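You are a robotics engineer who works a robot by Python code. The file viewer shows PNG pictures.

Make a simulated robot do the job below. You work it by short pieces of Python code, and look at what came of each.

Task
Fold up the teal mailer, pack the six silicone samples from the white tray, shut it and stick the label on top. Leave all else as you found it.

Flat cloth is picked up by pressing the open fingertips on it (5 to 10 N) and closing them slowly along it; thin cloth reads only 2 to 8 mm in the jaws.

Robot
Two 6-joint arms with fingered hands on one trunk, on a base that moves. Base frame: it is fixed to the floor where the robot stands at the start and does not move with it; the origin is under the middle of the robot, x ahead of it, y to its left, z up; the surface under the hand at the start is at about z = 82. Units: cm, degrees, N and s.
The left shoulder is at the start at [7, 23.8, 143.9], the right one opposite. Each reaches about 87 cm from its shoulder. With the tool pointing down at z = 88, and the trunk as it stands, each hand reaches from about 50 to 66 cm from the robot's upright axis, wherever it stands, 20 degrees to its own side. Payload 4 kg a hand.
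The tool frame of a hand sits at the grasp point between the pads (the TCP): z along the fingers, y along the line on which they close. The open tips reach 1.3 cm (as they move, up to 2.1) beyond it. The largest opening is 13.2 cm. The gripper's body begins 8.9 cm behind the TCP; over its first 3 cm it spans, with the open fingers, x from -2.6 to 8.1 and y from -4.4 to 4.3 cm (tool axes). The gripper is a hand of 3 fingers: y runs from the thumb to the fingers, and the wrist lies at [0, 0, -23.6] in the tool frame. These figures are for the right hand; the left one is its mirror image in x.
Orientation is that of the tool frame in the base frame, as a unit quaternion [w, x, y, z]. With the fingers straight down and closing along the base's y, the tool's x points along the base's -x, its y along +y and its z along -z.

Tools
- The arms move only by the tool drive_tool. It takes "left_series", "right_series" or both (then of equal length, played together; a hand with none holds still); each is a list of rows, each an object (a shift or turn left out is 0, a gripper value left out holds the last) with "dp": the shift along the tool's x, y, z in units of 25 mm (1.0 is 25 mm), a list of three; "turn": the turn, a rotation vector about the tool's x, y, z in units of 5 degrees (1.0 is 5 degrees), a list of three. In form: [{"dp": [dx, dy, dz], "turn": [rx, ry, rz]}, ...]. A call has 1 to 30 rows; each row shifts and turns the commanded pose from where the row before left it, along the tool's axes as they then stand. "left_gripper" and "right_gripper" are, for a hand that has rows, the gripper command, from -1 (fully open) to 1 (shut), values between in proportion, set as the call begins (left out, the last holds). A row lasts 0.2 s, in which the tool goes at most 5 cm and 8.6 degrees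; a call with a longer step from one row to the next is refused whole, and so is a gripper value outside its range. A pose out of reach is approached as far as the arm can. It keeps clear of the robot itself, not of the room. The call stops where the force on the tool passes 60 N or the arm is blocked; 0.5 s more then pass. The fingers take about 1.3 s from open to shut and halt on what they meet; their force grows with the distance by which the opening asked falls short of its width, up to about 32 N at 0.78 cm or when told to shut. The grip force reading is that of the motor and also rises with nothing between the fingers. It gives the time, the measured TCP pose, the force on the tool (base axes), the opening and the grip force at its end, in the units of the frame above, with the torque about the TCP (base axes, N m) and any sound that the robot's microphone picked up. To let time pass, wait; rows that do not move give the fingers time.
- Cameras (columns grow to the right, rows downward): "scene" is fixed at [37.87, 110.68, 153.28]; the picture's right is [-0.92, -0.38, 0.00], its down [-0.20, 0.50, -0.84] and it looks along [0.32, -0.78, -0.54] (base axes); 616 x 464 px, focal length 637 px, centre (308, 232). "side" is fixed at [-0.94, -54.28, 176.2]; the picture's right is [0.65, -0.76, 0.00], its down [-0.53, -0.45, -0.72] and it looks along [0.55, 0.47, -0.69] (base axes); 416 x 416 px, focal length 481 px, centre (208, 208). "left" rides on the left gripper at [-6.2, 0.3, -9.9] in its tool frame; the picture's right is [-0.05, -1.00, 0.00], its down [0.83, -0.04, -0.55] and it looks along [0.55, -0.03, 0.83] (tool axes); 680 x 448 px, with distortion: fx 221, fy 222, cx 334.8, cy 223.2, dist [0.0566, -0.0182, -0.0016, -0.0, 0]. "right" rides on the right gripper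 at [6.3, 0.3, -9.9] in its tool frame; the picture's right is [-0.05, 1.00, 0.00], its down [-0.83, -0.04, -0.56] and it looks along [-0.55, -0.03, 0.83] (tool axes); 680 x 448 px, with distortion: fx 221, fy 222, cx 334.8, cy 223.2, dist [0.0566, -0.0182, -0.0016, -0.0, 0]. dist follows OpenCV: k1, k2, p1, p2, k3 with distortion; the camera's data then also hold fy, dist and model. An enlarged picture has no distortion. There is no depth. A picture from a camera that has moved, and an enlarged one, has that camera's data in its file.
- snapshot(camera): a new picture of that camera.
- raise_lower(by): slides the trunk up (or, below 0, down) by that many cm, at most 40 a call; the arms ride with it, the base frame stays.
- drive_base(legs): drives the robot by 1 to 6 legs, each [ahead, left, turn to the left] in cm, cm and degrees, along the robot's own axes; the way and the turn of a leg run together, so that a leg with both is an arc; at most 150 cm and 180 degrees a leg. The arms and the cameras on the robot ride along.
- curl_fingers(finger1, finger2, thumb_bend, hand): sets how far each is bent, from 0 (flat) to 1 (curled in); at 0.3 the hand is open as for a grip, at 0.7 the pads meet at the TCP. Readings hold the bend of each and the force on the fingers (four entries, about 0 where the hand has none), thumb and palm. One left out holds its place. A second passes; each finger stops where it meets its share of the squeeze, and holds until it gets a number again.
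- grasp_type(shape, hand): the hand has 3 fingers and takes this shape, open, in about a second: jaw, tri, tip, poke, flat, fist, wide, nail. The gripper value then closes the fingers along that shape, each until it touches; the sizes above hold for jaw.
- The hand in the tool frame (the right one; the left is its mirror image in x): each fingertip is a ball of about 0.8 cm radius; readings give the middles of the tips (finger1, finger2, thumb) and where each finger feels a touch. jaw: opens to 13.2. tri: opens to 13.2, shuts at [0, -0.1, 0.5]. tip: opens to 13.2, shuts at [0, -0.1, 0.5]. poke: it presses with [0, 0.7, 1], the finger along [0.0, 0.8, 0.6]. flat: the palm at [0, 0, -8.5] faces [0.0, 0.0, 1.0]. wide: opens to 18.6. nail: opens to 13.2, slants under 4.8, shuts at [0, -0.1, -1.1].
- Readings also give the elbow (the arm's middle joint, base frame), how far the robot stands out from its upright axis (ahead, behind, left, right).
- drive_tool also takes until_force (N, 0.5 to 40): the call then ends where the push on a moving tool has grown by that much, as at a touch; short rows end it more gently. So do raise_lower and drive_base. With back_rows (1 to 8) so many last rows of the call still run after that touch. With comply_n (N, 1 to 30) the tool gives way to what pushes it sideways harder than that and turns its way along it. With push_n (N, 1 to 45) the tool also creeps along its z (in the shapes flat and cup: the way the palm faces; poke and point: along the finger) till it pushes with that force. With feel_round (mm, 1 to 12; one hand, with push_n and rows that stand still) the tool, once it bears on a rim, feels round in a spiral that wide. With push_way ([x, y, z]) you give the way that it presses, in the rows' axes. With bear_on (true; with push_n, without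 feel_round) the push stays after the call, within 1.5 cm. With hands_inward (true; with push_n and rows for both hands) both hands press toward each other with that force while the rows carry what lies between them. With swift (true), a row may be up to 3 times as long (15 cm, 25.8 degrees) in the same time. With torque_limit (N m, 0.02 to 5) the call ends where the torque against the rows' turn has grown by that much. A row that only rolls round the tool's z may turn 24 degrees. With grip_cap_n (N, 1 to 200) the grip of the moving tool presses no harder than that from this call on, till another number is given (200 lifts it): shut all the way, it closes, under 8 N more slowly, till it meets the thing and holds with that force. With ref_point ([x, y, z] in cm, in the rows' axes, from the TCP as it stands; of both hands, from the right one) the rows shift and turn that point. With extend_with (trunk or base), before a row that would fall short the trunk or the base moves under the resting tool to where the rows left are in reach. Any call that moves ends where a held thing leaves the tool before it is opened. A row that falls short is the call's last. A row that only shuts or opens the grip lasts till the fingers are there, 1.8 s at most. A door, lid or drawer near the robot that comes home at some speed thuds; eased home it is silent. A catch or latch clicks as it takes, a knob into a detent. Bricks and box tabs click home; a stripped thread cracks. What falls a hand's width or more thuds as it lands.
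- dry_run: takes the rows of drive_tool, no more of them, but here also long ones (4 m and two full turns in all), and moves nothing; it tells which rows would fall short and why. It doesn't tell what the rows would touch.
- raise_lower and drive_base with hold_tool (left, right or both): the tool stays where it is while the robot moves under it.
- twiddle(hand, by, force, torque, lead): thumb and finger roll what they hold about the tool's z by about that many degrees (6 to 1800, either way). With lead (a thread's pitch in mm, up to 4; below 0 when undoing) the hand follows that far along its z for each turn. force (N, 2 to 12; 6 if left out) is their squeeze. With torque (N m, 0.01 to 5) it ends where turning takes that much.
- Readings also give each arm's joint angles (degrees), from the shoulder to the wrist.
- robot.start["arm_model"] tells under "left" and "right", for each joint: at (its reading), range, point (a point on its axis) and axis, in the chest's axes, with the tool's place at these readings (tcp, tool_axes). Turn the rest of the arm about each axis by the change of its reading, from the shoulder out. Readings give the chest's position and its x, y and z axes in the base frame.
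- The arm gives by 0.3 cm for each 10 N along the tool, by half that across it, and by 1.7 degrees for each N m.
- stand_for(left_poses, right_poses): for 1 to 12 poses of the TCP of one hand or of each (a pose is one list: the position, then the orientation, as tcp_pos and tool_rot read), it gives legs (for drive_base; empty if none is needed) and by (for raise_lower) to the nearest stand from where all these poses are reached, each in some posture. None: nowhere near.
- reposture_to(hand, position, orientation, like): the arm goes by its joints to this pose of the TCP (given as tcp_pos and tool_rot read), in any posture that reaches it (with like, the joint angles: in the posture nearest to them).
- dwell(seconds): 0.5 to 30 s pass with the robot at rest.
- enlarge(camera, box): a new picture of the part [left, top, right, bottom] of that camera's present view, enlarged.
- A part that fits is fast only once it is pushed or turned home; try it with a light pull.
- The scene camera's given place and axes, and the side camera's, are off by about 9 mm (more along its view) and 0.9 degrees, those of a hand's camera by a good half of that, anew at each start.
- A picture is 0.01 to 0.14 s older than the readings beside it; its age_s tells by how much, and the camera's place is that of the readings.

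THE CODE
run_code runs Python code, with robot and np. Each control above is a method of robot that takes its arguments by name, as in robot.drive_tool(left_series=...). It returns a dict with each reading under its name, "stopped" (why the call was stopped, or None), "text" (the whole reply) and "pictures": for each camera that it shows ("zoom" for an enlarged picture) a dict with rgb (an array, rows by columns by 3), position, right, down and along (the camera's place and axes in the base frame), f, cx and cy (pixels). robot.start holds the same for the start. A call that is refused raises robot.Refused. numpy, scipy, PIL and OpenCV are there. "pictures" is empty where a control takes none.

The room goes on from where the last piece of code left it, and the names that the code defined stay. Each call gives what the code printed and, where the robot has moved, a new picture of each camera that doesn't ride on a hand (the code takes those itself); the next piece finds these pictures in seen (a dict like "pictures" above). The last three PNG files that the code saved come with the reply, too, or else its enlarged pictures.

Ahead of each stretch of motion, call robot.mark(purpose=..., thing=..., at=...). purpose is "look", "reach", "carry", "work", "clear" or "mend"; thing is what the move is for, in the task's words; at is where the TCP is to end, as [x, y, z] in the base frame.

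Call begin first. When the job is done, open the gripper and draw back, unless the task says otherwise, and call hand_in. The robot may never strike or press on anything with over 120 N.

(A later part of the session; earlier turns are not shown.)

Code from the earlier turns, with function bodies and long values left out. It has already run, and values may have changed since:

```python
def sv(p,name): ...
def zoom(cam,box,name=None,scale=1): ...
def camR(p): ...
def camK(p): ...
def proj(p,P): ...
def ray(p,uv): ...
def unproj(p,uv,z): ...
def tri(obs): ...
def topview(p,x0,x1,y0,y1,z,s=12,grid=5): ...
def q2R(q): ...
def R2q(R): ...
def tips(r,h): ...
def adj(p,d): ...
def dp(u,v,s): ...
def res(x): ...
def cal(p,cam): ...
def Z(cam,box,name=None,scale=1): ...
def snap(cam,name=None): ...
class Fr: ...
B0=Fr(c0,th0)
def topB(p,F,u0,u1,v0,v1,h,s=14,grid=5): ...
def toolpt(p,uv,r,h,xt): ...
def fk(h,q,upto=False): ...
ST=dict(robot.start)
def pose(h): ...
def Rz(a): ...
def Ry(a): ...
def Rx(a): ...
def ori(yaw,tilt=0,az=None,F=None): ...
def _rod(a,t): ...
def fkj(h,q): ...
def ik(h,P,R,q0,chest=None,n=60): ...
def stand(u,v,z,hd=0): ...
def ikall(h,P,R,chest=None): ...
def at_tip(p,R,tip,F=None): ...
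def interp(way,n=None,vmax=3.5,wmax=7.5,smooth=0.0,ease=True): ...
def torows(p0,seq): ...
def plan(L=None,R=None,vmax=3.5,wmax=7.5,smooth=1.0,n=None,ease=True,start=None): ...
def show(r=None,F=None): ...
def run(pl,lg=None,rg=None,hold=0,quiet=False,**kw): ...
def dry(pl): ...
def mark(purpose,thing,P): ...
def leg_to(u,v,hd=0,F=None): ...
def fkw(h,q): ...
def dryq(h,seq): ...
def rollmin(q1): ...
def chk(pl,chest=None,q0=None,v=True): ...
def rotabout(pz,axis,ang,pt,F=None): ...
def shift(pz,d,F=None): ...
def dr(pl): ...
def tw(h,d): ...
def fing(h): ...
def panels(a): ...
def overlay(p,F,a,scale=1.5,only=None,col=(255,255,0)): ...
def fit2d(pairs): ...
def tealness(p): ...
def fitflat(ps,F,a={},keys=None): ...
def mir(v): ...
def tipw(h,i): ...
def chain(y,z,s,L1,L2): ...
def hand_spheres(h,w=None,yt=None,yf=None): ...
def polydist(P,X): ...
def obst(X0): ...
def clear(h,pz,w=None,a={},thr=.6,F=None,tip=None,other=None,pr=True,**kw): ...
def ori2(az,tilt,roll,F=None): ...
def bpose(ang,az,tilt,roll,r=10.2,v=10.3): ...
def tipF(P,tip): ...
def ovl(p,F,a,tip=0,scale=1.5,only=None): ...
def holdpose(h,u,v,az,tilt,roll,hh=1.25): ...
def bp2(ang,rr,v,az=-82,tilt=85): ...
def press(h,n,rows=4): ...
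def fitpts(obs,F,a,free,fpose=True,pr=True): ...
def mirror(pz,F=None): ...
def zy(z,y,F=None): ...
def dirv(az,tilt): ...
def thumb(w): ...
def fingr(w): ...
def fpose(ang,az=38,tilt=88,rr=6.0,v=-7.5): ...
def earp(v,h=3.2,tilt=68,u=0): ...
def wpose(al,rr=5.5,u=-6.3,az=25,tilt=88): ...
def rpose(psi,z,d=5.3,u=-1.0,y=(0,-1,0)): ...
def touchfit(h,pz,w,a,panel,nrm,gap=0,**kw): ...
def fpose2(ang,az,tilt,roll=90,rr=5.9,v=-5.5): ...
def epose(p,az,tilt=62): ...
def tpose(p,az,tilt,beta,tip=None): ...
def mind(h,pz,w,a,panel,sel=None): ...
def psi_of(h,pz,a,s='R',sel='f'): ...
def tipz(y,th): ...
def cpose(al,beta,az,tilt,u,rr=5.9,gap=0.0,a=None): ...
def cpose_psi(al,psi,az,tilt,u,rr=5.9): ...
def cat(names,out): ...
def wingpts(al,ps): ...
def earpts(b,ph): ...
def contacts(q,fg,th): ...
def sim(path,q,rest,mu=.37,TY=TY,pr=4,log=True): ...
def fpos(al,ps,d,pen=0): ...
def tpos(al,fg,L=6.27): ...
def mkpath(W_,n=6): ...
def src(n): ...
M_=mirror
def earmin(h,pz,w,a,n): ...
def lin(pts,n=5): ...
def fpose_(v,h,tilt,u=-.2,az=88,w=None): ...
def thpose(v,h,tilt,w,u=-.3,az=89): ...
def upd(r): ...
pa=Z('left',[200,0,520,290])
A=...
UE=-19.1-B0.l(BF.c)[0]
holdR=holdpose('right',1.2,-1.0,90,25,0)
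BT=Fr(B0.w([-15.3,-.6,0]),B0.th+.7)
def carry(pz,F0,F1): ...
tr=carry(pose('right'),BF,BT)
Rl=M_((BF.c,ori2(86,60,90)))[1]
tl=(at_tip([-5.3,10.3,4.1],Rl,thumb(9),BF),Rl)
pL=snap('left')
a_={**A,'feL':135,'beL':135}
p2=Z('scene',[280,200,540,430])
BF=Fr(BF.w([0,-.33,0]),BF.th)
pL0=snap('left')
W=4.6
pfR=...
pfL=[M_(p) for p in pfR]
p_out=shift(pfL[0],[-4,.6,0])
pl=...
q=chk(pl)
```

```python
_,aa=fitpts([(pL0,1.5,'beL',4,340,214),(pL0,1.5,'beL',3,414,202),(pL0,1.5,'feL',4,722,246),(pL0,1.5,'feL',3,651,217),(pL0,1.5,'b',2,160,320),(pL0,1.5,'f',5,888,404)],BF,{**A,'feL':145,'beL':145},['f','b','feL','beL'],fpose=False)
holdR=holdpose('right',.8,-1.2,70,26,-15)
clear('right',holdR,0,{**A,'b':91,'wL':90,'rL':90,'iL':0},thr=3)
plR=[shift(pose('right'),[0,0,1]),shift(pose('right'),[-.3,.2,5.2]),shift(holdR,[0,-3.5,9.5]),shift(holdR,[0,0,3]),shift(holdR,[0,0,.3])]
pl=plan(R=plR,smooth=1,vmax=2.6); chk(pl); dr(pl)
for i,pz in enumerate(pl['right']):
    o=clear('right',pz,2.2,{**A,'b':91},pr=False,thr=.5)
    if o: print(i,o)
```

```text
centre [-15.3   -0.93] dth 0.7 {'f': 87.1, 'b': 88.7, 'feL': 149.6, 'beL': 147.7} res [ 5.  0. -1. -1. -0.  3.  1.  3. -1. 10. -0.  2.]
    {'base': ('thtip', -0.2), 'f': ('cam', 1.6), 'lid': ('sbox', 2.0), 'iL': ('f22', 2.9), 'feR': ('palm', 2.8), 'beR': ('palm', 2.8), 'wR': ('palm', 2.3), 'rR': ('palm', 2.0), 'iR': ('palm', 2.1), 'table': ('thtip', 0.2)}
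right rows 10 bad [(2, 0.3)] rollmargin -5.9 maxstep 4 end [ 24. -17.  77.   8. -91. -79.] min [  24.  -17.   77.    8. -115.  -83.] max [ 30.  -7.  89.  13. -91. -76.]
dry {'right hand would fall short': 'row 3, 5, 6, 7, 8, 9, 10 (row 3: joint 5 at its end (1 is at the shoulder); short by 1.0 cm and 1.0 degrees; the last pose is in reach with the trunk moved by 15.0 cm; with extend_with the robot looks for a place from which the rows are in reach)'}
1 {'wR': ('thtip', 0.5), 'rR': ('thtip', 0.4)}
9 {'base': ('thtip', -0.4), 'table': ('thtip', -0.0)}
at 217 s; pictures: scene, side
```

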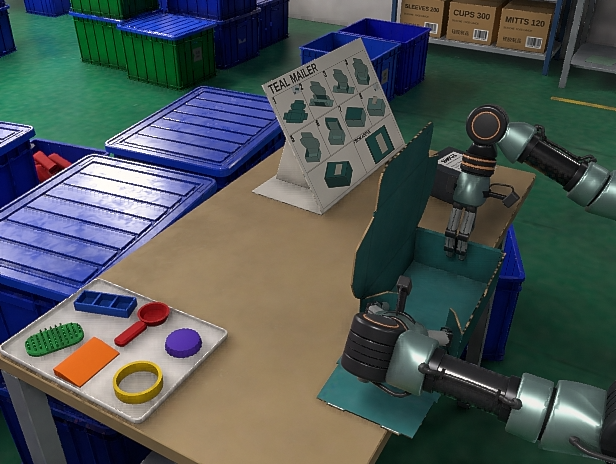

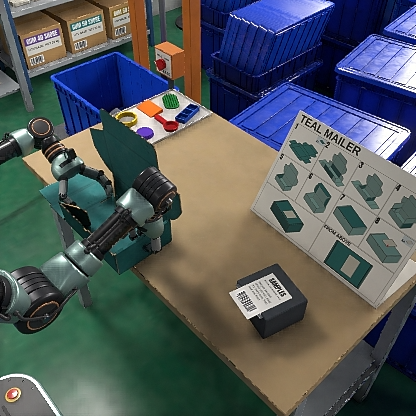

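```python
res=[]; a_={**A,'b':90.5,'wL':90,'rL':90,'iL':0}; q0=np.array(ST['right_joint angles'],float)
for v in(-2,-3,-4):
  for az in(72,78,84):
    for tilt in(27,30,33,36):
      for roll in(-12,0,12):
        pz=holdpose('right',.6,v,az,tilt,roll); o=clear('right',pz,0,a_,thr=9,pr=False); c=min(x[1] for k,x in o.items() if k not in('base','table'))
        if c<.6: continue
        q,e=ik('right',pz[0],pz[1],q0,None); m=q[1]-rollmin(q[0])
        res.append((round(m,1),c,v,az,tilt,roll,round(e,1)))
for v in(-2,-3,-4): print([tuple(map(float,x)) for x in sorted([x for x in res if x[2]==v],reverse=True)[:4]])
```

```text
[(-1.5, 1.0, -2.0, 84.0, 27.0, -12.0, 0.0), (-1.5, 0.6, -2.0, 84.0, 30.0, 0.0, 0.0), (-2.6, 1.1, -2.0, 78.0, 27.0, -12.0, 0.0), (-2.7, 0.6, -2.0, 72.0, 30.0, -12.0, 0.0)]
[(-5.8, 0.6, -3.0, 72.0, 27.0, 12.0, 0.0)]
[]
at 217 s; pictures: none, as the robot has not moved
```

```python
unR=[tpose([-6.5,-18.1,1.6],22,74,52),tpose([-10.0,-18.3,1.5],30,73,44),tpose([-10.0,-18.3,-1.6],30,74,46),tpose([-6.7,-18.3,-1.6],30,74,46)]
spec=[(3,96,30,74,-6.6),(15,90,30,73,-6.3),(30,86,31,69,-5.7),(46,85,36,60,-4.8),(62,87,48,47,-3.4),(77,95,68,36,-2.0),(87,105,85,27,-1.0)]
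csR=[cpose_psi(*s)[0] for s in spec]+[thpose(-13.5,3.9,19,4.6),thpose(-13.4,1.05,14,3.2),thpose(-13.15,1.15,24,.9)]
LW=[M_(p) for p in pfR+unR+csR]
c0=np.array(ST['chest position']); hd=ST['robot x, y, heading'][2]
hR=holdpose('right',.6,-2.3,82,28,-10); clear('right',hR,0,a_,thr=2)
for dz in(0,5,10):
  for dv in(0,1.5):
    ch=(c0+[0,0,dz]+BF.d([0,dv,0]),hd); print('dz',dz,'box shift',-dv)
    q=chk(pl if 0 else plan(L=[shift(pose('left'),[-4,13,1]),M_((BF.w([-13,-25,4]),ori2(45,68,110))),p_out]),chest=ch,v=False)
    chk(plan(L=LW,start={'left':p_out},smooth=0),chest=ch,q0=q)
    chk(plan(R=[(BF.w([-.3,-12,10]),ori2(88,26,0)),shift(hR,[0,-3,9]),hR],smooth=0),chest=ch)
```

```text
{'base': ('thtip', -0.3), 'lid': ('sbox', 1.2), 'feR': ('palm', 1.7), 'beR': ('palm', 1.5), 'dfR': ('wrist', 1.6), 'wR': ('palm', 0.9), 'rR': ('palm', 0.6), 'iR': ('palm', 0.6), 'table': ('thtip', 0.1)}
dz 0 box shift 0
left rows 43 bad [] rollmargin 1.9 maxstep 15 end [  25.   -3.   80.   22. -102.  -82.] min [ -30.  -10.   80.    6. -109.  -83.] max [ 27.  17. 113.  97. -12.  50.]
right rows 8 bad [] rollmargin -1.1 maxstep 9 end [ 28. -13.  71.  16. -93. -85.] min [  28.  -13.   71.   16. -113.  -85.] max [ 31.  -2.  87.  26. -93. -77.]
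dz 0 box shift -1.5
left rows 43 bad [] rollmargin -0.1 maxstep 15 end [  25.   -5.   79.   20. -102.  -82.] min [ -30.  -12.   79.    4. -109.  -82.] max [ 27.  14. 113.  93. -12.  51.]
right rows 8 bad [] rollmargin 0.7 maxstep 9 end [ 27. -11.  72.  17. -94. -86.] min [  27.  -11.   72.   17. -113.  -86.] max [ 31.  -0.  87.  28. -94. -77.]
dz 5 box shift 0
left rows 43 bad [] rollmargin 2.5 maxstep 14 end [ 24.  -3.  72.  22. -94. -85.] min [ -27.   -9.   72.    6. -102.  -85.] max [ 25.  14. 104. 128. -14.  15.]
right rows 8 bad [] rollmargin 0.1 maxstep 8 end [ 28. -12.  63.  17. -85. -88.] min [  26.  -12.   63.   17. -106.  -88.] max [ 28.  -2.  82.  25. -85. -80.]
dz 5 box shift -1.5
left rows 43 bad [] rollmargin 0.7 maxstep 14 end [ 24.  -5.  71.  20. -94. -85.] min [ -27.  -11.   71.    5. -101.  -85.] max [ 25.  11. 105. 125. -14.  15.]
right rows 8 bad [] rollmargin 1.7 maxstep 8 end [ 27. -10.  64.  18. -86. -89.] min [  26.  -10.   64.   18. -106.  -89.] max [ 28.  -0.  82.  27. -86. -81.]
dz 10 box shift 0
left rows 43 bad [] rollmargin 3.5 maxstep 17 end [ 25.  -2.  61.  22. -86. -89.] min [-21.  -8.  61.   7. -94. -89.] max [ 25.  11.  95. 145. -18.  -7.]
right rows 8 bad [] rollmargin 1.6 maxstep 15 end [ 30. -11.  50.  19. -75. -92.] min [ 25. -11.  50.  16. -98. -92.] max [ 30.  -2.  75.  24. -75. -84.]
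dz 10 box shift -1.5
left rows 43 bad [] rollmargin 1.8 maxstep 17 end [ 25.  -4.  61.  20. -85. -88.] min [-21. -10.  61.   6. -94. -89.] max [ 26.   9.  95. 144. -17.  -8.]
right rows 8 bad [] rollmargin 3.1 maxstep 15 end [ 29.  -9.  51.  20. -76. -93.] min [ 25.  -9.  51.  18. -99. -93.] max [ 29.  -0.  75.  26. -76. -84.]
at 217 s; pictures: none, as the robot has not moved
```

```python
hR=holdpose('right',.6,-2.3,82,27,-10)
mark('reach','teal mailer: left side wall',p_out[0])
r=upd(robot.raise_lower(by=10,hold_tool='both')); show(r)
plL=plan(L=[shift(pose('left'),[-.3,8,.4]),shift(pose('left'),[-4,14,1]),M_((BF.w([-13,-25,4]),ori2(45,68,110))),p_out],smooth=1.5,vmax=3)['left']; n=len(plL)
r=run({'left':plL[:4]},quiet=True); pL1=snap('left')
plR=plan(R=[shift(pose('right'),[0,0,.6]),(BF.w([-.3,-12,10.3]),ori2(88,24,-3)),shift(hR,[0,-3.5,9.3]),shift(hR,[0,0,3]),shift(hR,[0,0,.6])],smooth=1,vmax=2.6,n=n-5)['right']
pl={'left':plL[4:],'right':[pose('right')]+plR}; print(len(pl['left']),len(pl['right'])); chk(pl); dr(pl)
for i,pz in enumerate(pl['right']):
    o=clear('right',pz,2.0,{**A,'b':90},pr=False,thr=.5)
    if o: print(i,o)
sv(ovl(pL1,BF,{**A,'feL':85,'beL':85}),'l.png')
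```

```text
stopped: None | ['time: 219.3']
left tcp [ 0.   10.15  4.3 ] z [ 0.06 -0.86 -0.51] y [ 1.    0.07 -0.  ] F [-0.36  1.37  0.6 ] w 8.91 gf 0.3 ff [0.6, 0.0, 0.0, 0.0, 0.7, 0.0]
    tips [[5.29, 9.38, 5.03], [5.2, 10.66, 2.91], [-5.27, 9.47, 4.11]] q [27.0, 7.0, 45.0, 67.0, -81.0, -16.0]
right tcp [ -0.25 -11.91   5.22] z [ 0.    0.31 -0.95] y [-0.    0.95  0.31] F [-0.22 -0.73  0.  ] w 0.79 gf 31.6 ff [14.4, 14.7, 0.0, 0.1, 29.9, 0.0]
    tips [[-1.41, -11.11, 5.06], [0.9, -11.09, 4.87], [-0.25, -13.13, 4.49]] q [25.0, -6.0, 69.0, 13.0, -94.0, -88.0]
  !! new key stopped in row 4 (left hand) the held thing left the tool; the commanded pose is now the measured one
16 16
left rows 16 bad [] rollmargin 11.7 maxstep 7 end [-24.   4.  81. 146. -22.  -8.] min [-25.   4.  44.  77. -89. -21.] max [ 25.  28.  87. 146. -22.   7.]
right rows 16 bad [] rollmargin 0.4 maxstep 4 end [ 29. -11.  53.  17. -78. -90.] min [ 25. -12.  53.  13. -99. -90.] max [ 29.  -4.  76.  21. -78. -86.]
dry {}
0 {'wR': ('thtip', 0.3)}
1 {'wR': ('thtip', 0.3)}
2 {'wR': ('thtip', 0.3)}
3 {'wR': ('thtip', 0.2), 'rR': ('thtip', 0.2)}
4 {'wR': ('thtip', 0.4), 'rR': ('thtip', 0.5)}
14 {'base': ('thtip', 0.5)}
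15 {'base': ('thtip', -0.1), 'table': ('thtip', 0.2)}
at 221 s; pictures: scene, side, l.png
```

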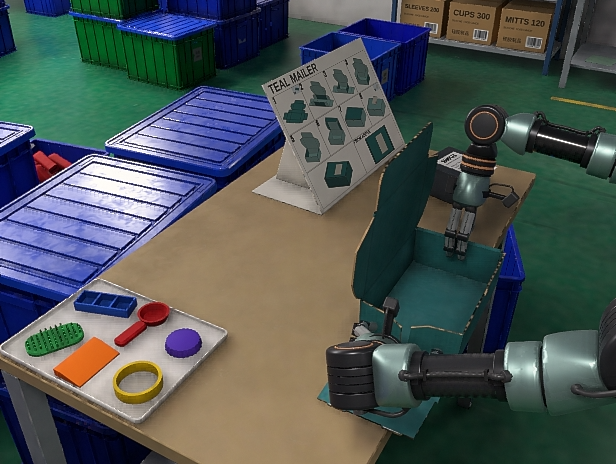

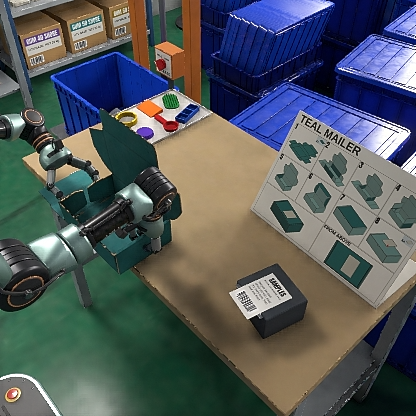

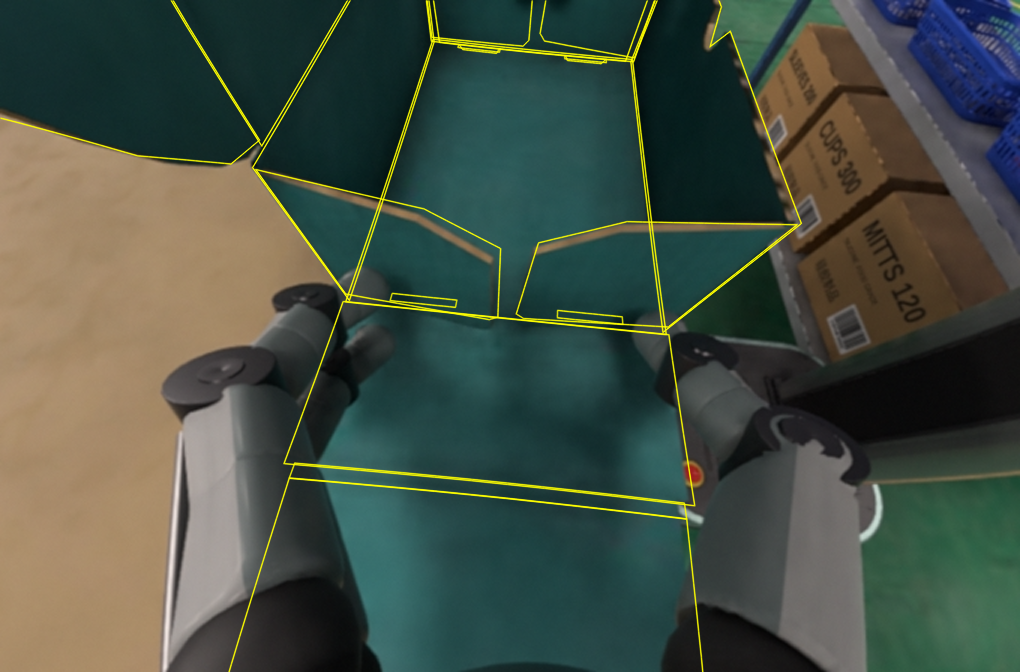

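```python
mark('reach','teal mailer: left side wall',p_out[0])
r=run({h:s[:7] for h,s in pl.items()},lg=0.505,rg=1-2*2.2/18.6,quiet=True); print(r['stopped'])
r=run({h:s[7:] for h,s in pl.items()},rg=1,quiet=True); print(r['stopped'])
r=press('right',28,rows=4); show(r)
pL=snap('left'); A.update({'feL':82,'beL':82,'f':86,'b':88}); sv(ovl(pL,BF,A),'l.png'); p2=Z('scene',[280,230,540,460]); sv(ovl(p2,BF,A,scale=2),'b.png')
```

```text
Traceback (most recent call last):
  File "code123", line 3, in <module>
    r=run({h:s[:7] for h,s in pl.items()},lg=0.505,rg=1-2*2.2/18.6,quiet=True); print(r['stopped'])
  File "code15", line 63, in run
    r=upd(robot.drive_tool(**a,**kw))
          ~~~~~~~~~~~~~~~~^^^^^^^^^^
Refused: row 1 steps farther than a row can; nothing moved
at 221 s; pictures: scene, side
```

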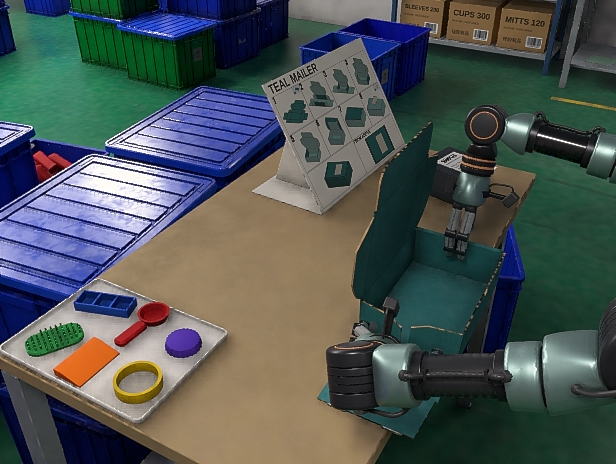

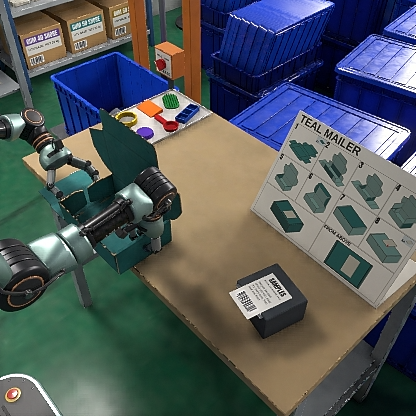

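```python
print(BF.l(pose('left')[0]))
pl=plan(L=[(BF.w([-1,20.5,4.9]),pose('left')[1]),(BF.w([-4.5,24.5,5.2]),M_((BF.c,ori2(78,62,95)))[1]),M_((BF.w([-13,-25,4]),ori2(45,68,110))),p_out],
        R=[shift(pose('right'),[0,0,.3]),(BF.w([-.3,-11.9,10.3]),ori2(88,24,-3)),shift(hR,[0,-3.5,9.3]),shift(hR,[0,0,3]),shift(hR,[0,0,.6])],smooth=1.2,vmax=3)
chk(pl); dr(pl)
r=run({h:s[:7] for h,s in pl.items()},lg=0.505,rg=1-2*2.2/18.6,quiet=True); print(r['stopped'])
assert not r['stopped']
r=run({h:s[7:] for h,s in pl.items()},rg=1,quiet=True); print(r['stopped'])
assert not r['stopped']
r=press('right',28,rows=4); show(r)
pL=snap('left'); A.update({'feL':82,'beL':82,'f':86,'b':88}); sv(ovl(pL,BF,A),'l.png'); p2=Z('scene',[280,230,540,460]); sv(ovl(p2,BF,A,scale=2),'b.png')
```

```text
[-0.43 15.71  4.63]
left rows 17 bad [] rollmargin 11.7 maxstep 9 end [-24.   4.  81. 146. -22.  -8.] min [-25.   4.  39.  72. -87. -21.] max [ 29.  28.  87. 146. -22.   7.]
right rows 17 bad [] rollmargin 0.5 maxstep 3 end [ 29. -11.  53.  17. -78. -90.] min [ 25. -12.  53.  14. -99. -90.] max [ 29.  -4.  76.  20. -78. -86.]
dry {}
None
None
stopped: None | ['time: 227.3', "right joints allow a turn about the tool's z of: [260.0, -80.0]"]
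left tcp [-11.72  21.61  -0.26] z [ 0.94 -0.23 -0.26] y [-0.03  0.67 -0.74] F [ 0.08 -0.7  -0.7 ] w 4.58 gf 0.0 ff [0.0, 0.0, 0.1, 0.1, 0.0, 0.0]
    tips [[-10.9, 24.37, -1.85], [-11.81, 22.73, -3.41], [-11.24, 19.39, 2.02]] q [-25.0, 4.0, 82.0, 146.0, -22.0, -8.0]
right tcp [ 1.75 -2.55  1.54] z [ 0.06  0.45 -0.89] y [-0.05  0.89  0.45] F [-5.26  0.21 22.6 ] w 0.0 gf 32.7 ff [34.4, 0.0, 0.0, 0.0, 0.0, 0.1]
    tips [[0.63, -2.49, 1.31], [2.9, -2.42, 1.47], [1.76, -2.34, 1.73]] q [31.0, -11.0, 49.0, 18.0, -76.0, -92.0]
at 227 s; pictures: scene, side, l.png, b.png
```

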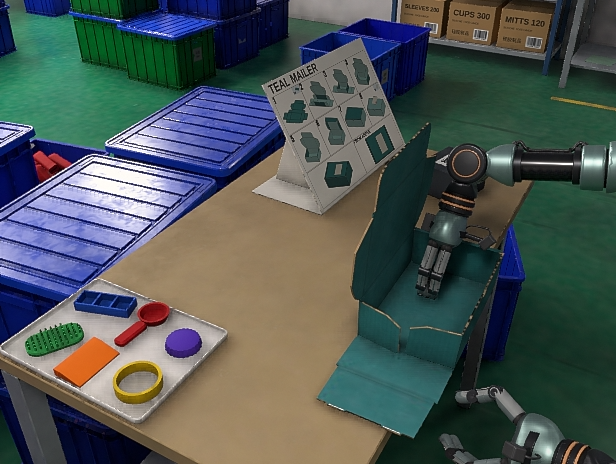

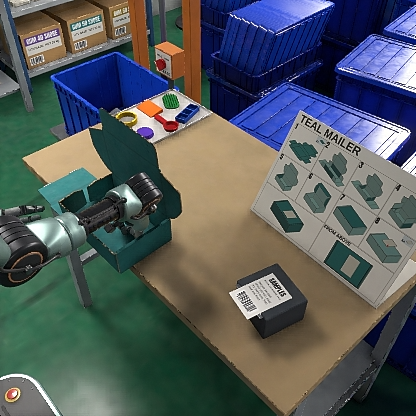

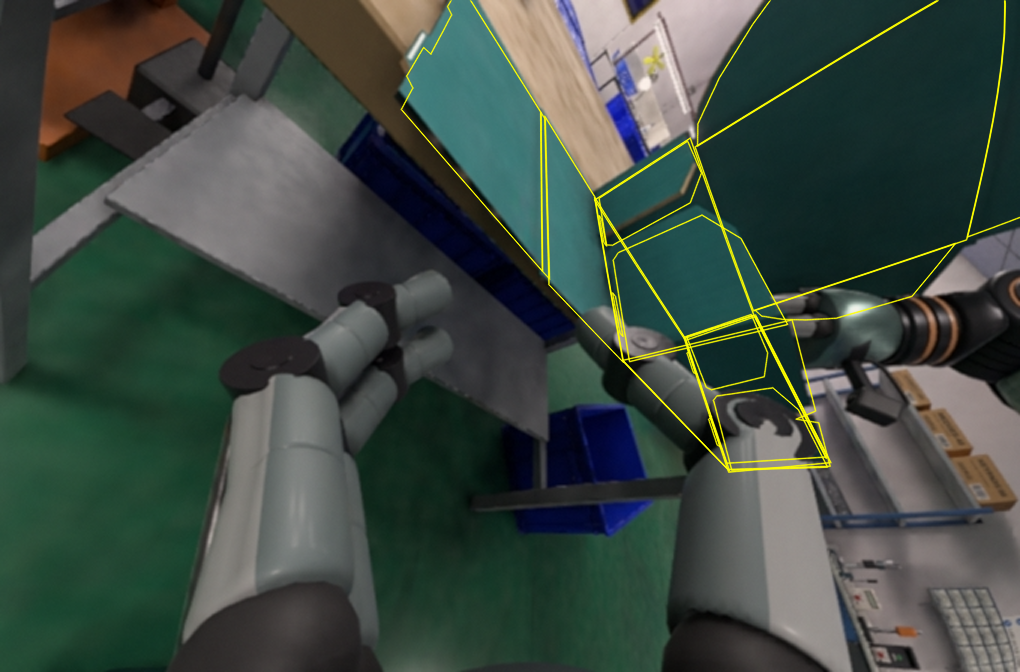

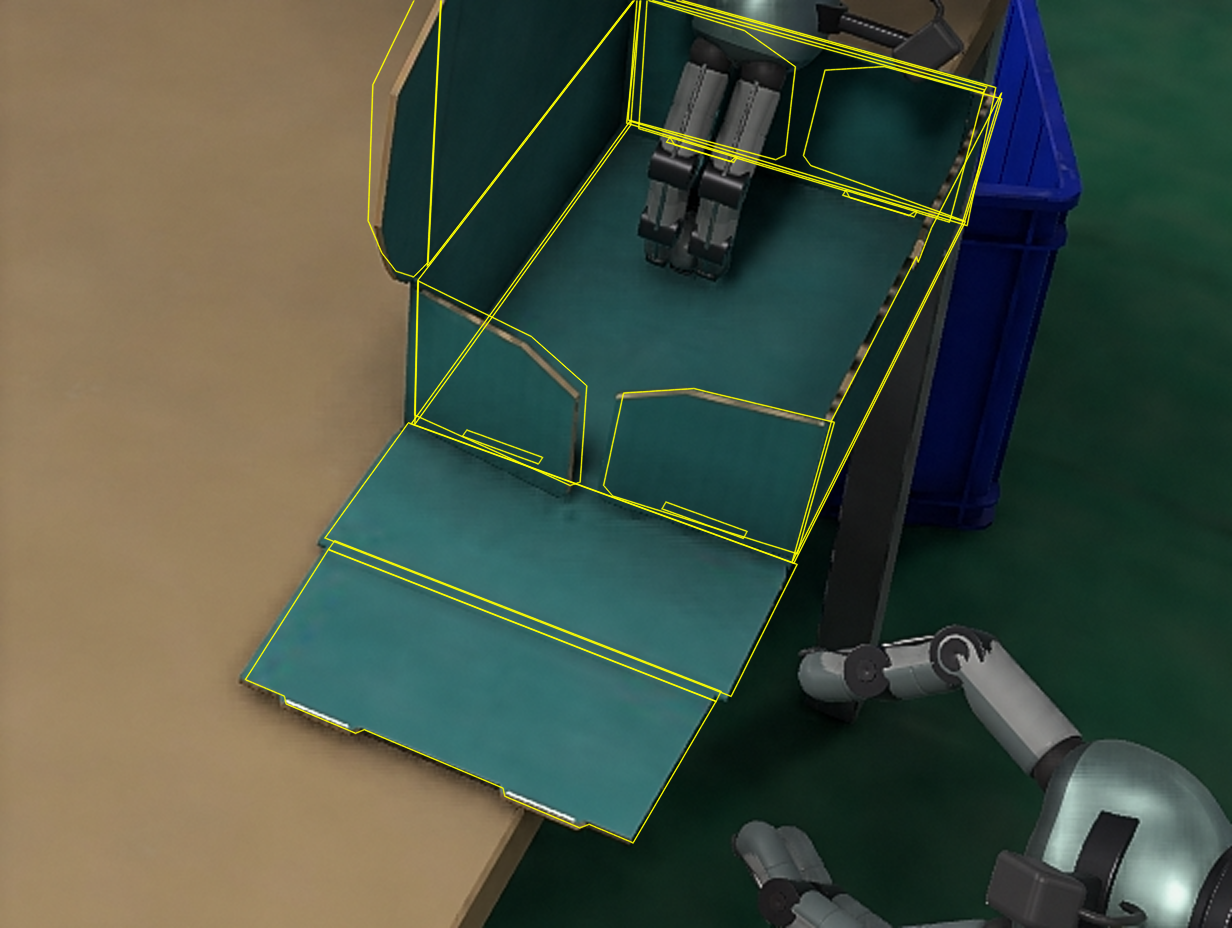

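```python
BF,A=fitpts([(p2,2,'iL',1,631,842),(p2,2,'iL',10,240,680),(p2,2,'wL',2,319,545),(p2,2,'wL',1,725,698),(p2,2,'f',5,828,421),(p2,2,'feL',3,618,397),(p2,2,'beL',3,578,398),(p2,2,'dfL',5,393,97),(p2,2,'dfL',4,378,228),(p2,2,'f',1,997,95),(pL,1.5,'iL',1,398,95),(pL,1.5,'wL',1,549,282)],BF,{**A,'b':92},['f','b','feL','beL'])
UE=-19.1-B0.l(BF.c)[0]
pfR=[tpose([u,v,hh],az,t,b) for u,v,hh,az,t,b in[(-7.1,-18.5,1.8,14,75,-50),(-7.0,-18.5,1.5,14,75,-30),(-6.9,-18.5,1.45,15,75,0),(-6.5,-18.3,1.45,16,75,25),(-6.3,-18.0,1.5,17,75,48),(-6.2,-17.8,1.55,18,75,68)]]
pfL=[M_(p) for p in pfR]
for pz in pfL:
    ps=psi_of('left',pz,A,s='L'); print(ps,end=''); clear('left',pz,W,{**A,'rL':ps/2,'iL':ps/2},thr=1.0)
pl=plan(L=pfL,wmax=6,vmax=1.4,smooth=.4); chk(pl); dr(pl)
mark('work','teal mailer: left side wall',pfL[-1][0])
r=run(pl); fing('left')
pL=snap('left'); a_={**A,'rL':105,'iL':5}; sv(ovl(pL,BF,a_),'l.png'); p2=Z('scene',[280,230,540,460]); sv(ovl(p2,BF,a_,scale=2),'b.png')
```

```text
centre [-15.08  -0.75] dth 0.91 {'f': 85.2, 'b': 90.8, 'feL': 80.0, 'beL': 79.1} res [-3.  2. -0.  2. -0. -6.  1. -1.  1.  0.  0.  0.  3.  4. -1. -3.  1.  0. -0. -2. -0.  8. -2. -2.]
0    {'wL': ('thtip', 0.6)}
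4    {'wL': ('thtip', 0.3), 'iL': ('f13', 0.1)}
40    {'wL': ('thtip', 0.3), 'iL': ('f1tip', -0.0), 'table': ('f2tip', 0.9)}
70    {'wL': ('thtip', 0.3), 'iL': ('f1tip', -0.0)}
94    {'wL': ('th3', 0.2), 'iL': ('f1tip', -0.1)}
112    {'wL': ('th3', 0.1), 'iL': ('f1tip', 0.0)}
left rows 25 bad [] rollmargin 11.6 maxstep 5 end [-18.   3.  87. 109. -17. -89.] min [-23.   3.  76. 109. -22. -89.] max [-17.   5.  87. 145. -17.  -4.]
dry {}
stopped: None | ['time: 232.8', "left joints allow a turn about the tool's z of: [80.0, -260.0]"]
left tcp [-5.61 18.84  4.75] z [ 0.92 -0.29 -0.27] y [0.35 0.28 0.89] F [-0.87  1.51  1.7 ] w 4.78 gf 0.0 ff [1.5, 0.1, 0.0, 0.1, 2.1, 0.0]
    tips [[-4.38, 18.45, 7.8], [-3.88, 20.69, 6.94], [-6.51, 17.8, 1.66]] q [-19.0, 3.0, 89.0, 107.0, -17.0, -87.0]
right tcp [ 1.52 -2.85  1.33] z [ 0.06  0.45 -0.89] y [-0.05  0.89  0.45] F [-4.63 -0.   27.  ] w 0.0 gf 32.5 ff [38.6, 0.0, 0.0, 0.0, 0.1, 0.0]
    tips [[0.28, -2.84, 1.3], [2.67, -2.73, 1.26], [1.53, -2.64, 1.52]] q [31.0, -11.0, 49.0, 18.0, -75.0, -92.0]
left bend [0.56, 0.56, 0.55] tips [[-1.24, 3.04, 0.43], [1.21, 3.08, 0.46], [0.0, -3.37, 0.3]] touch [[-1.63, 2.8, 0.9], None, [0.41, -4.7, -1.01]] T [-0.05  0.1   0.05]
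at 233 s; pictures: scene, side, l.png, b.png
```

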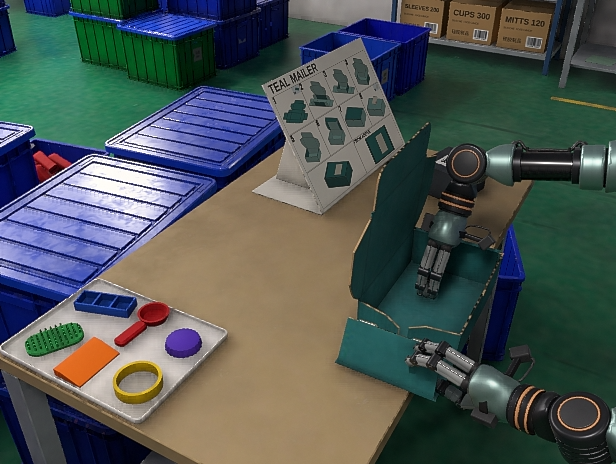

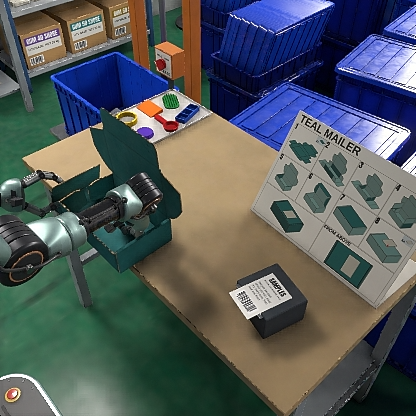

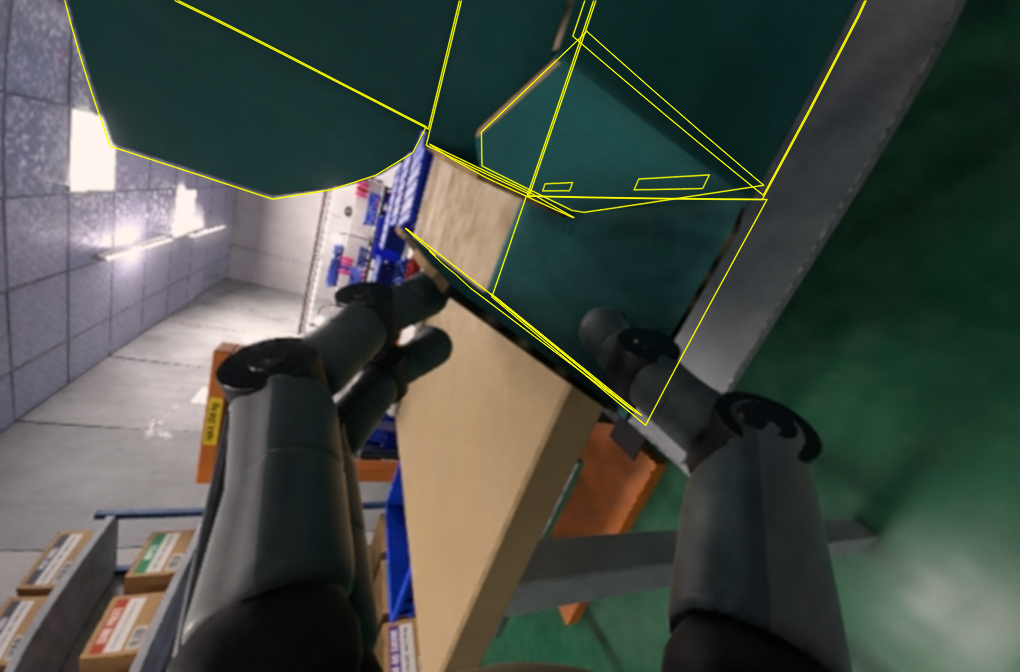

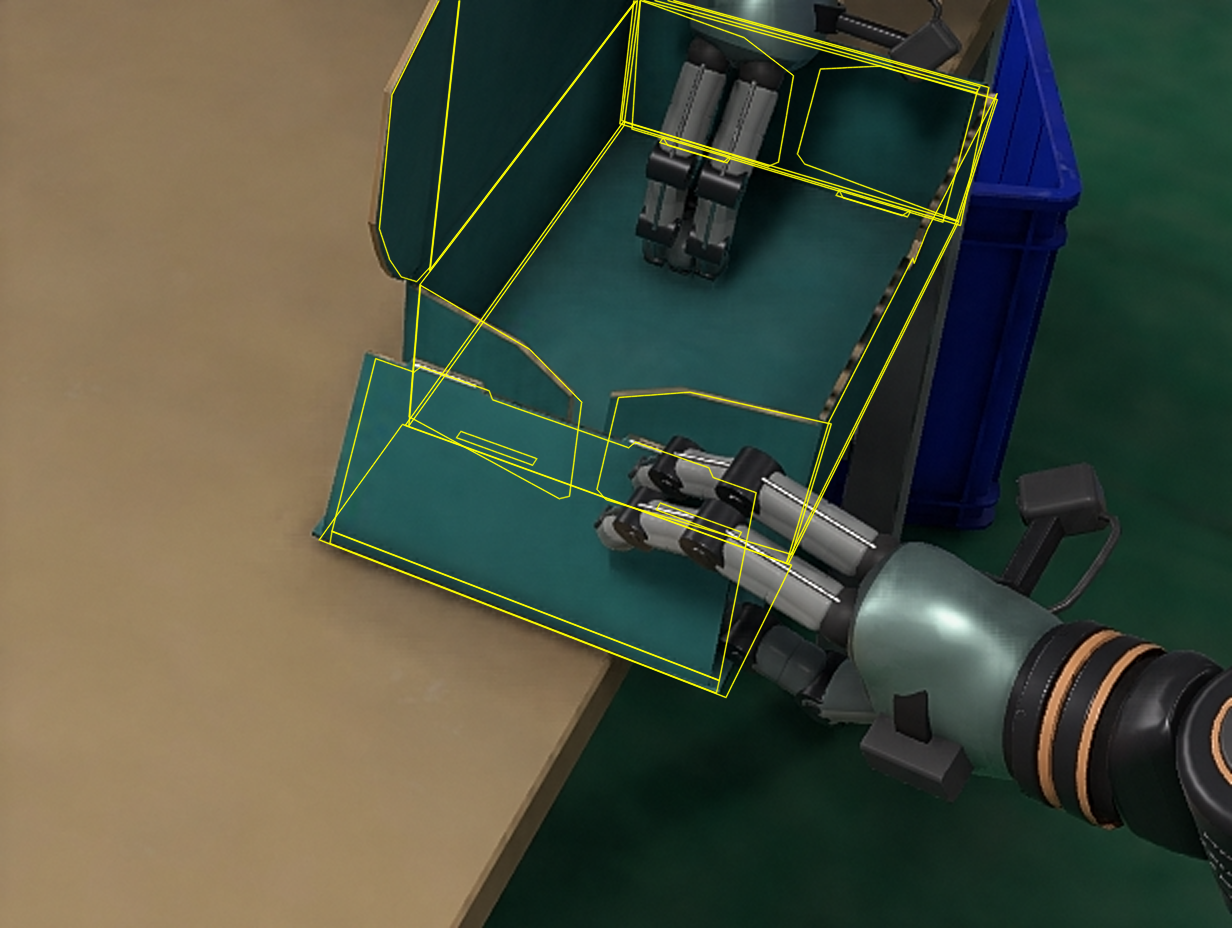

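```python
BF=Fr(BF.w([.1,0,0]),BF.th)
unL=[M_(p) for p in [tpose([-6.6,-18.1,1.6],22,74,56),tpose([-10.1,-18.3,1.5],30,73,48),tpose([-10.1,-18.3,-1.6],30,74,52),tpose([-6.8,-18.3,-1.6],30,74,52)]]
spec=[(3,103,30,74,-6.7),(15,107,30,73,-6.4),(30,107,32,68,-5.8),(46,100,38,59,-4.8),(62,89,50,47,-3.4),(77,86,68,38,-2.0),(87,87,84,31,-.8)]
csL=[M_(cpose_psi(*s)[0]) for s in spec]
TL=np.array([[-1.2,3.1,.53],[1.2,3.1,.53],thumb(W)])
for pz in unL:
    ps=psi_of('left',pz,A,s='L'); print(ps,BF.l(pz[0]+TL@pz[1].T).round(1).tolist(),end=''); clear('left',pz,W,{**A,'rL':ps,'iL':0},thr=1.0)
for (al,ps,*_),pz in zip(spec,csL):
    a_={**A,'wL':al,'rL':ps,'iL':0}; P=panels(a_)['iL']
    print(al,'free',P[10].round(1),BF.l(pz[0]+TL@pz[1].T).round(1).tolist(),end=''); clear('left',pz,W,a_,thr=1.0,other=(pose('right'),0))
pl=plan(L=unL,smooth=.6,vmax=1.1,wmax=4); q=chk(pl); dr(pl)
print([round(mind('left',pz,W,{},'wL','th'),1) for pz in pl['left']])
chk(plan(L=csL,start={'left':unL[-1]},smooth=.3,vmax=1,wmax=6),q0=q)
```

```text
102 [[-4.0, 19.8, 7.2], [-3.6, 21.8, 5.9], [-6.6, 18.1, 1.6]]    {'wL': ('th3', 0.3), 'rL': ('th3', 0.7), 'iL': ('th3', 0.2)}
98 [[-6.9, 20.3, 6.7], [-6.5, 22.1, 5.1], [-10.1, 18.3, 1.5]]    {'iL': ('f1tip', 0.4)}
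112 [[-7.2, 20.0, 3.8], [-6.6, 21.8, 2.4], [-10.1, 18.3, -1.6]]    {'iL': ('f1tip', 0.5)}
112 [[-3.9, 20.0, 3.8], [-3.3, 21.8, 2.4], [-6.8, 18.3, -1.6]]    {'wL': ('th3', 0.7), 'iL': ('f1tip', 0.5)}
3 free [ 7.5 17.7  8.2] [[-3.8, 20.1, 4.9], [-3.2, 21.9, 3.5], [-6.7, 18.4, -0.5]]    {'wL': ('th3', 0.0), 'rL': ('th3', 0.4), 'iL': ('f1tip', 0.4)}
15 free [ 7.5 15.5  8.8] [[-4.2, 18.3, 6.8], [-3.2, 20.4, 6.0], [-6.4, 18.4, 0.8]]    {'wL': ('thtip', 0.0), 'rL': ('th3', 0.3), 'iL': ('f1tip', 0.4)}
30 free [ 7.5 13.1  9.3] [[-3.9, 16.3, 8.2], [-2.7, 18.4, 7.9], [-5.8, 18.0, 2.3]]    {'wL': ('thtip', -0.0), 'rL': ('th3', 0.3), 'iL': ('f1tip', 0.5)}
46 free [ 7.5 11.  10. ] [[-2.6, 14.5, 9.1], [-1.2, 16.5, 9.0], [-4.8, 17.2, 3.8]]    {'wL': ('thtip', -0.0), 'rL': ('th3', 0.4), 'iL': ('f1tip', 0.4)}
62 free [ 7.5  9.  10.6] [[1.0, 14.2, 9.2], [2.0, 16.2, 8.3], [-3.4, 16.0, 4.9]]    {'wL': ('thtip', -0.0), 'rL': ('th3', 0.4), 'iL': ('f1tip', 0.4)}
77 free [7.5 6.5 9.8] [[0.6, 10.2, 9.5], [2.5, 11.6, 9.0], [-2.0, 14.6, 5.7]]    {'feL': ('thtip', 0.3), 'wL': ('thtip', -0.0), 'rL': ('th3', 0.7), 'iL': ('f2tip', -0.1)}
87 free [7.5 4.9 8.4] [[-1.2, 8.1, 9.1], [1.2, 8.4, 9.0], [-0.8, 13.6, 6.0]]    {'feL': ('thtip', -0.8), 'beL': ('thtip', 0.3), 'wL': ('thtip', 0.0), 'rL': ('th3', 0.8), 'iL': ('f2tip', 0.1)}
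left rows 13 bad [] rollmargin 12.0 maxstep 6 end [-11.   9.  74. 114. -31. -77.] min [-19.   3.  74. 104. -31. -83.] max [-11.  11.  88. 116. -17. -64.]
dry {}
[np.float64(0.4), np.float64(0.4), np.float64(0.4), np.float64(0.4), np.float64(0.4), np.float64(0.8), np.float64(1.0), np.float64(0.9), np.float64(1.4), np.float64(1.2), np.float64(0.9), np.float64(0.8), np.float64(0.7)]
left rows 25 bad [] rollmargin 10.4 maxstep 11 end [ 24.  -1.  73.  30. -92. -79.] min [-14.  -1.  73.  30. -92. -80.] max [ 24.  10.  95. 112. -29. -27.]
at 233 s; pictures: scene, side
```

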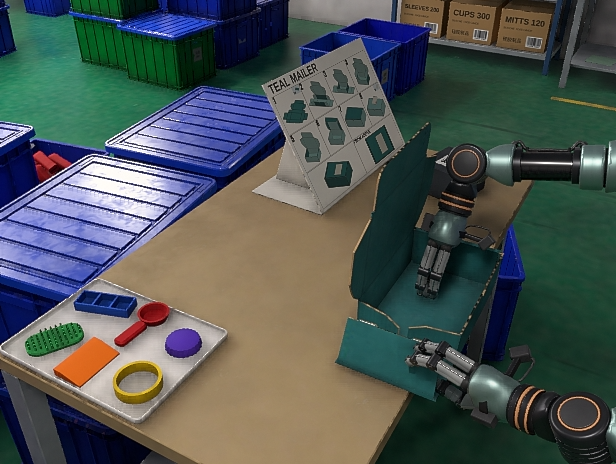

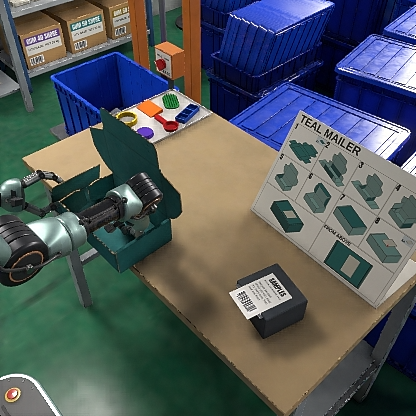

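```python
mark('reach','teal mailer: left side wall',unL[-1][0])
r=run(pl,quiet=True); print(r['stopped'],ST['left_finger forces'],tipw('left',2)); assert not r['stopped']
mark('work','teal mailer: left side wall',csL[-1][0])
r=run(plan(L=csL[:4],smooth=.3,vmax=.9,wmax=5),until_force=14); fing('left')
pL=snap('left'); a_={**A,'wL':46,'rL':96,'iL':0}; sv(ovl(pL,BF,a_),'l.png'); p2=Z('scene',[300,250,540,430]); sv(ovl(p2,BF,a_,scale=2),'b.png')
```

```text
None [2.3, 0.0, 0.1, 0.0, 0.0, 0.1] [-6.62 18.37 -1.78]
stopped: None | ['time: 239.3', "left joints allow a turn about the tool's z of: [110.0, -220.0]"]
left tcp [-3.93 16.57  6.67] z [ 0.67 -0.53 -0.52] y [ 0.45 -0.26  0.85] F [-1.32  1.97 -0.1 ] w 4.51 gf 0.1 ff [1.5, 0.0, 0.0, 0.1, 2.0, 0.0]
    tips [[-2.83, 14.49, 9.22], [-1.52, 16.51, 8.98], [-5.12, 17.18, 3.8]] q [-10.0, 9.0, 96.0, 56.0, -43.0, -55.0]
right tcp [ 1.45 -2.84  1.32] z [ 0.06  0.45 -0.89] y [-0.05  0.89  0.45] F [-5.37 -0.59 28.  ] w 0.0 gf 31.6 ff [38.8, 0.0, 0.0, 0.0, 0.0, 0.0]
    tips [[0.21, -2.83, 1.29], [2.6, -2.71, 1.25], [1.46, -2.63, 1.51]] q [31.0, -11.0, 49.0, 18.0, -75.0, -92.0]
left bend [0.56, 0.56, 0.57] tips [[-1.2, 3.21, 0.52], [1.21, 3.08, 0.46], [-0.02, -3.15, 0.36]] touch [[-1.57, 3.23, 1.48], None, [-0.45, -2.54, 0.51]] T [ 0.   -0.03 -0.02]
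at 239 s; pictures: scene, side, l.png, b.png
```

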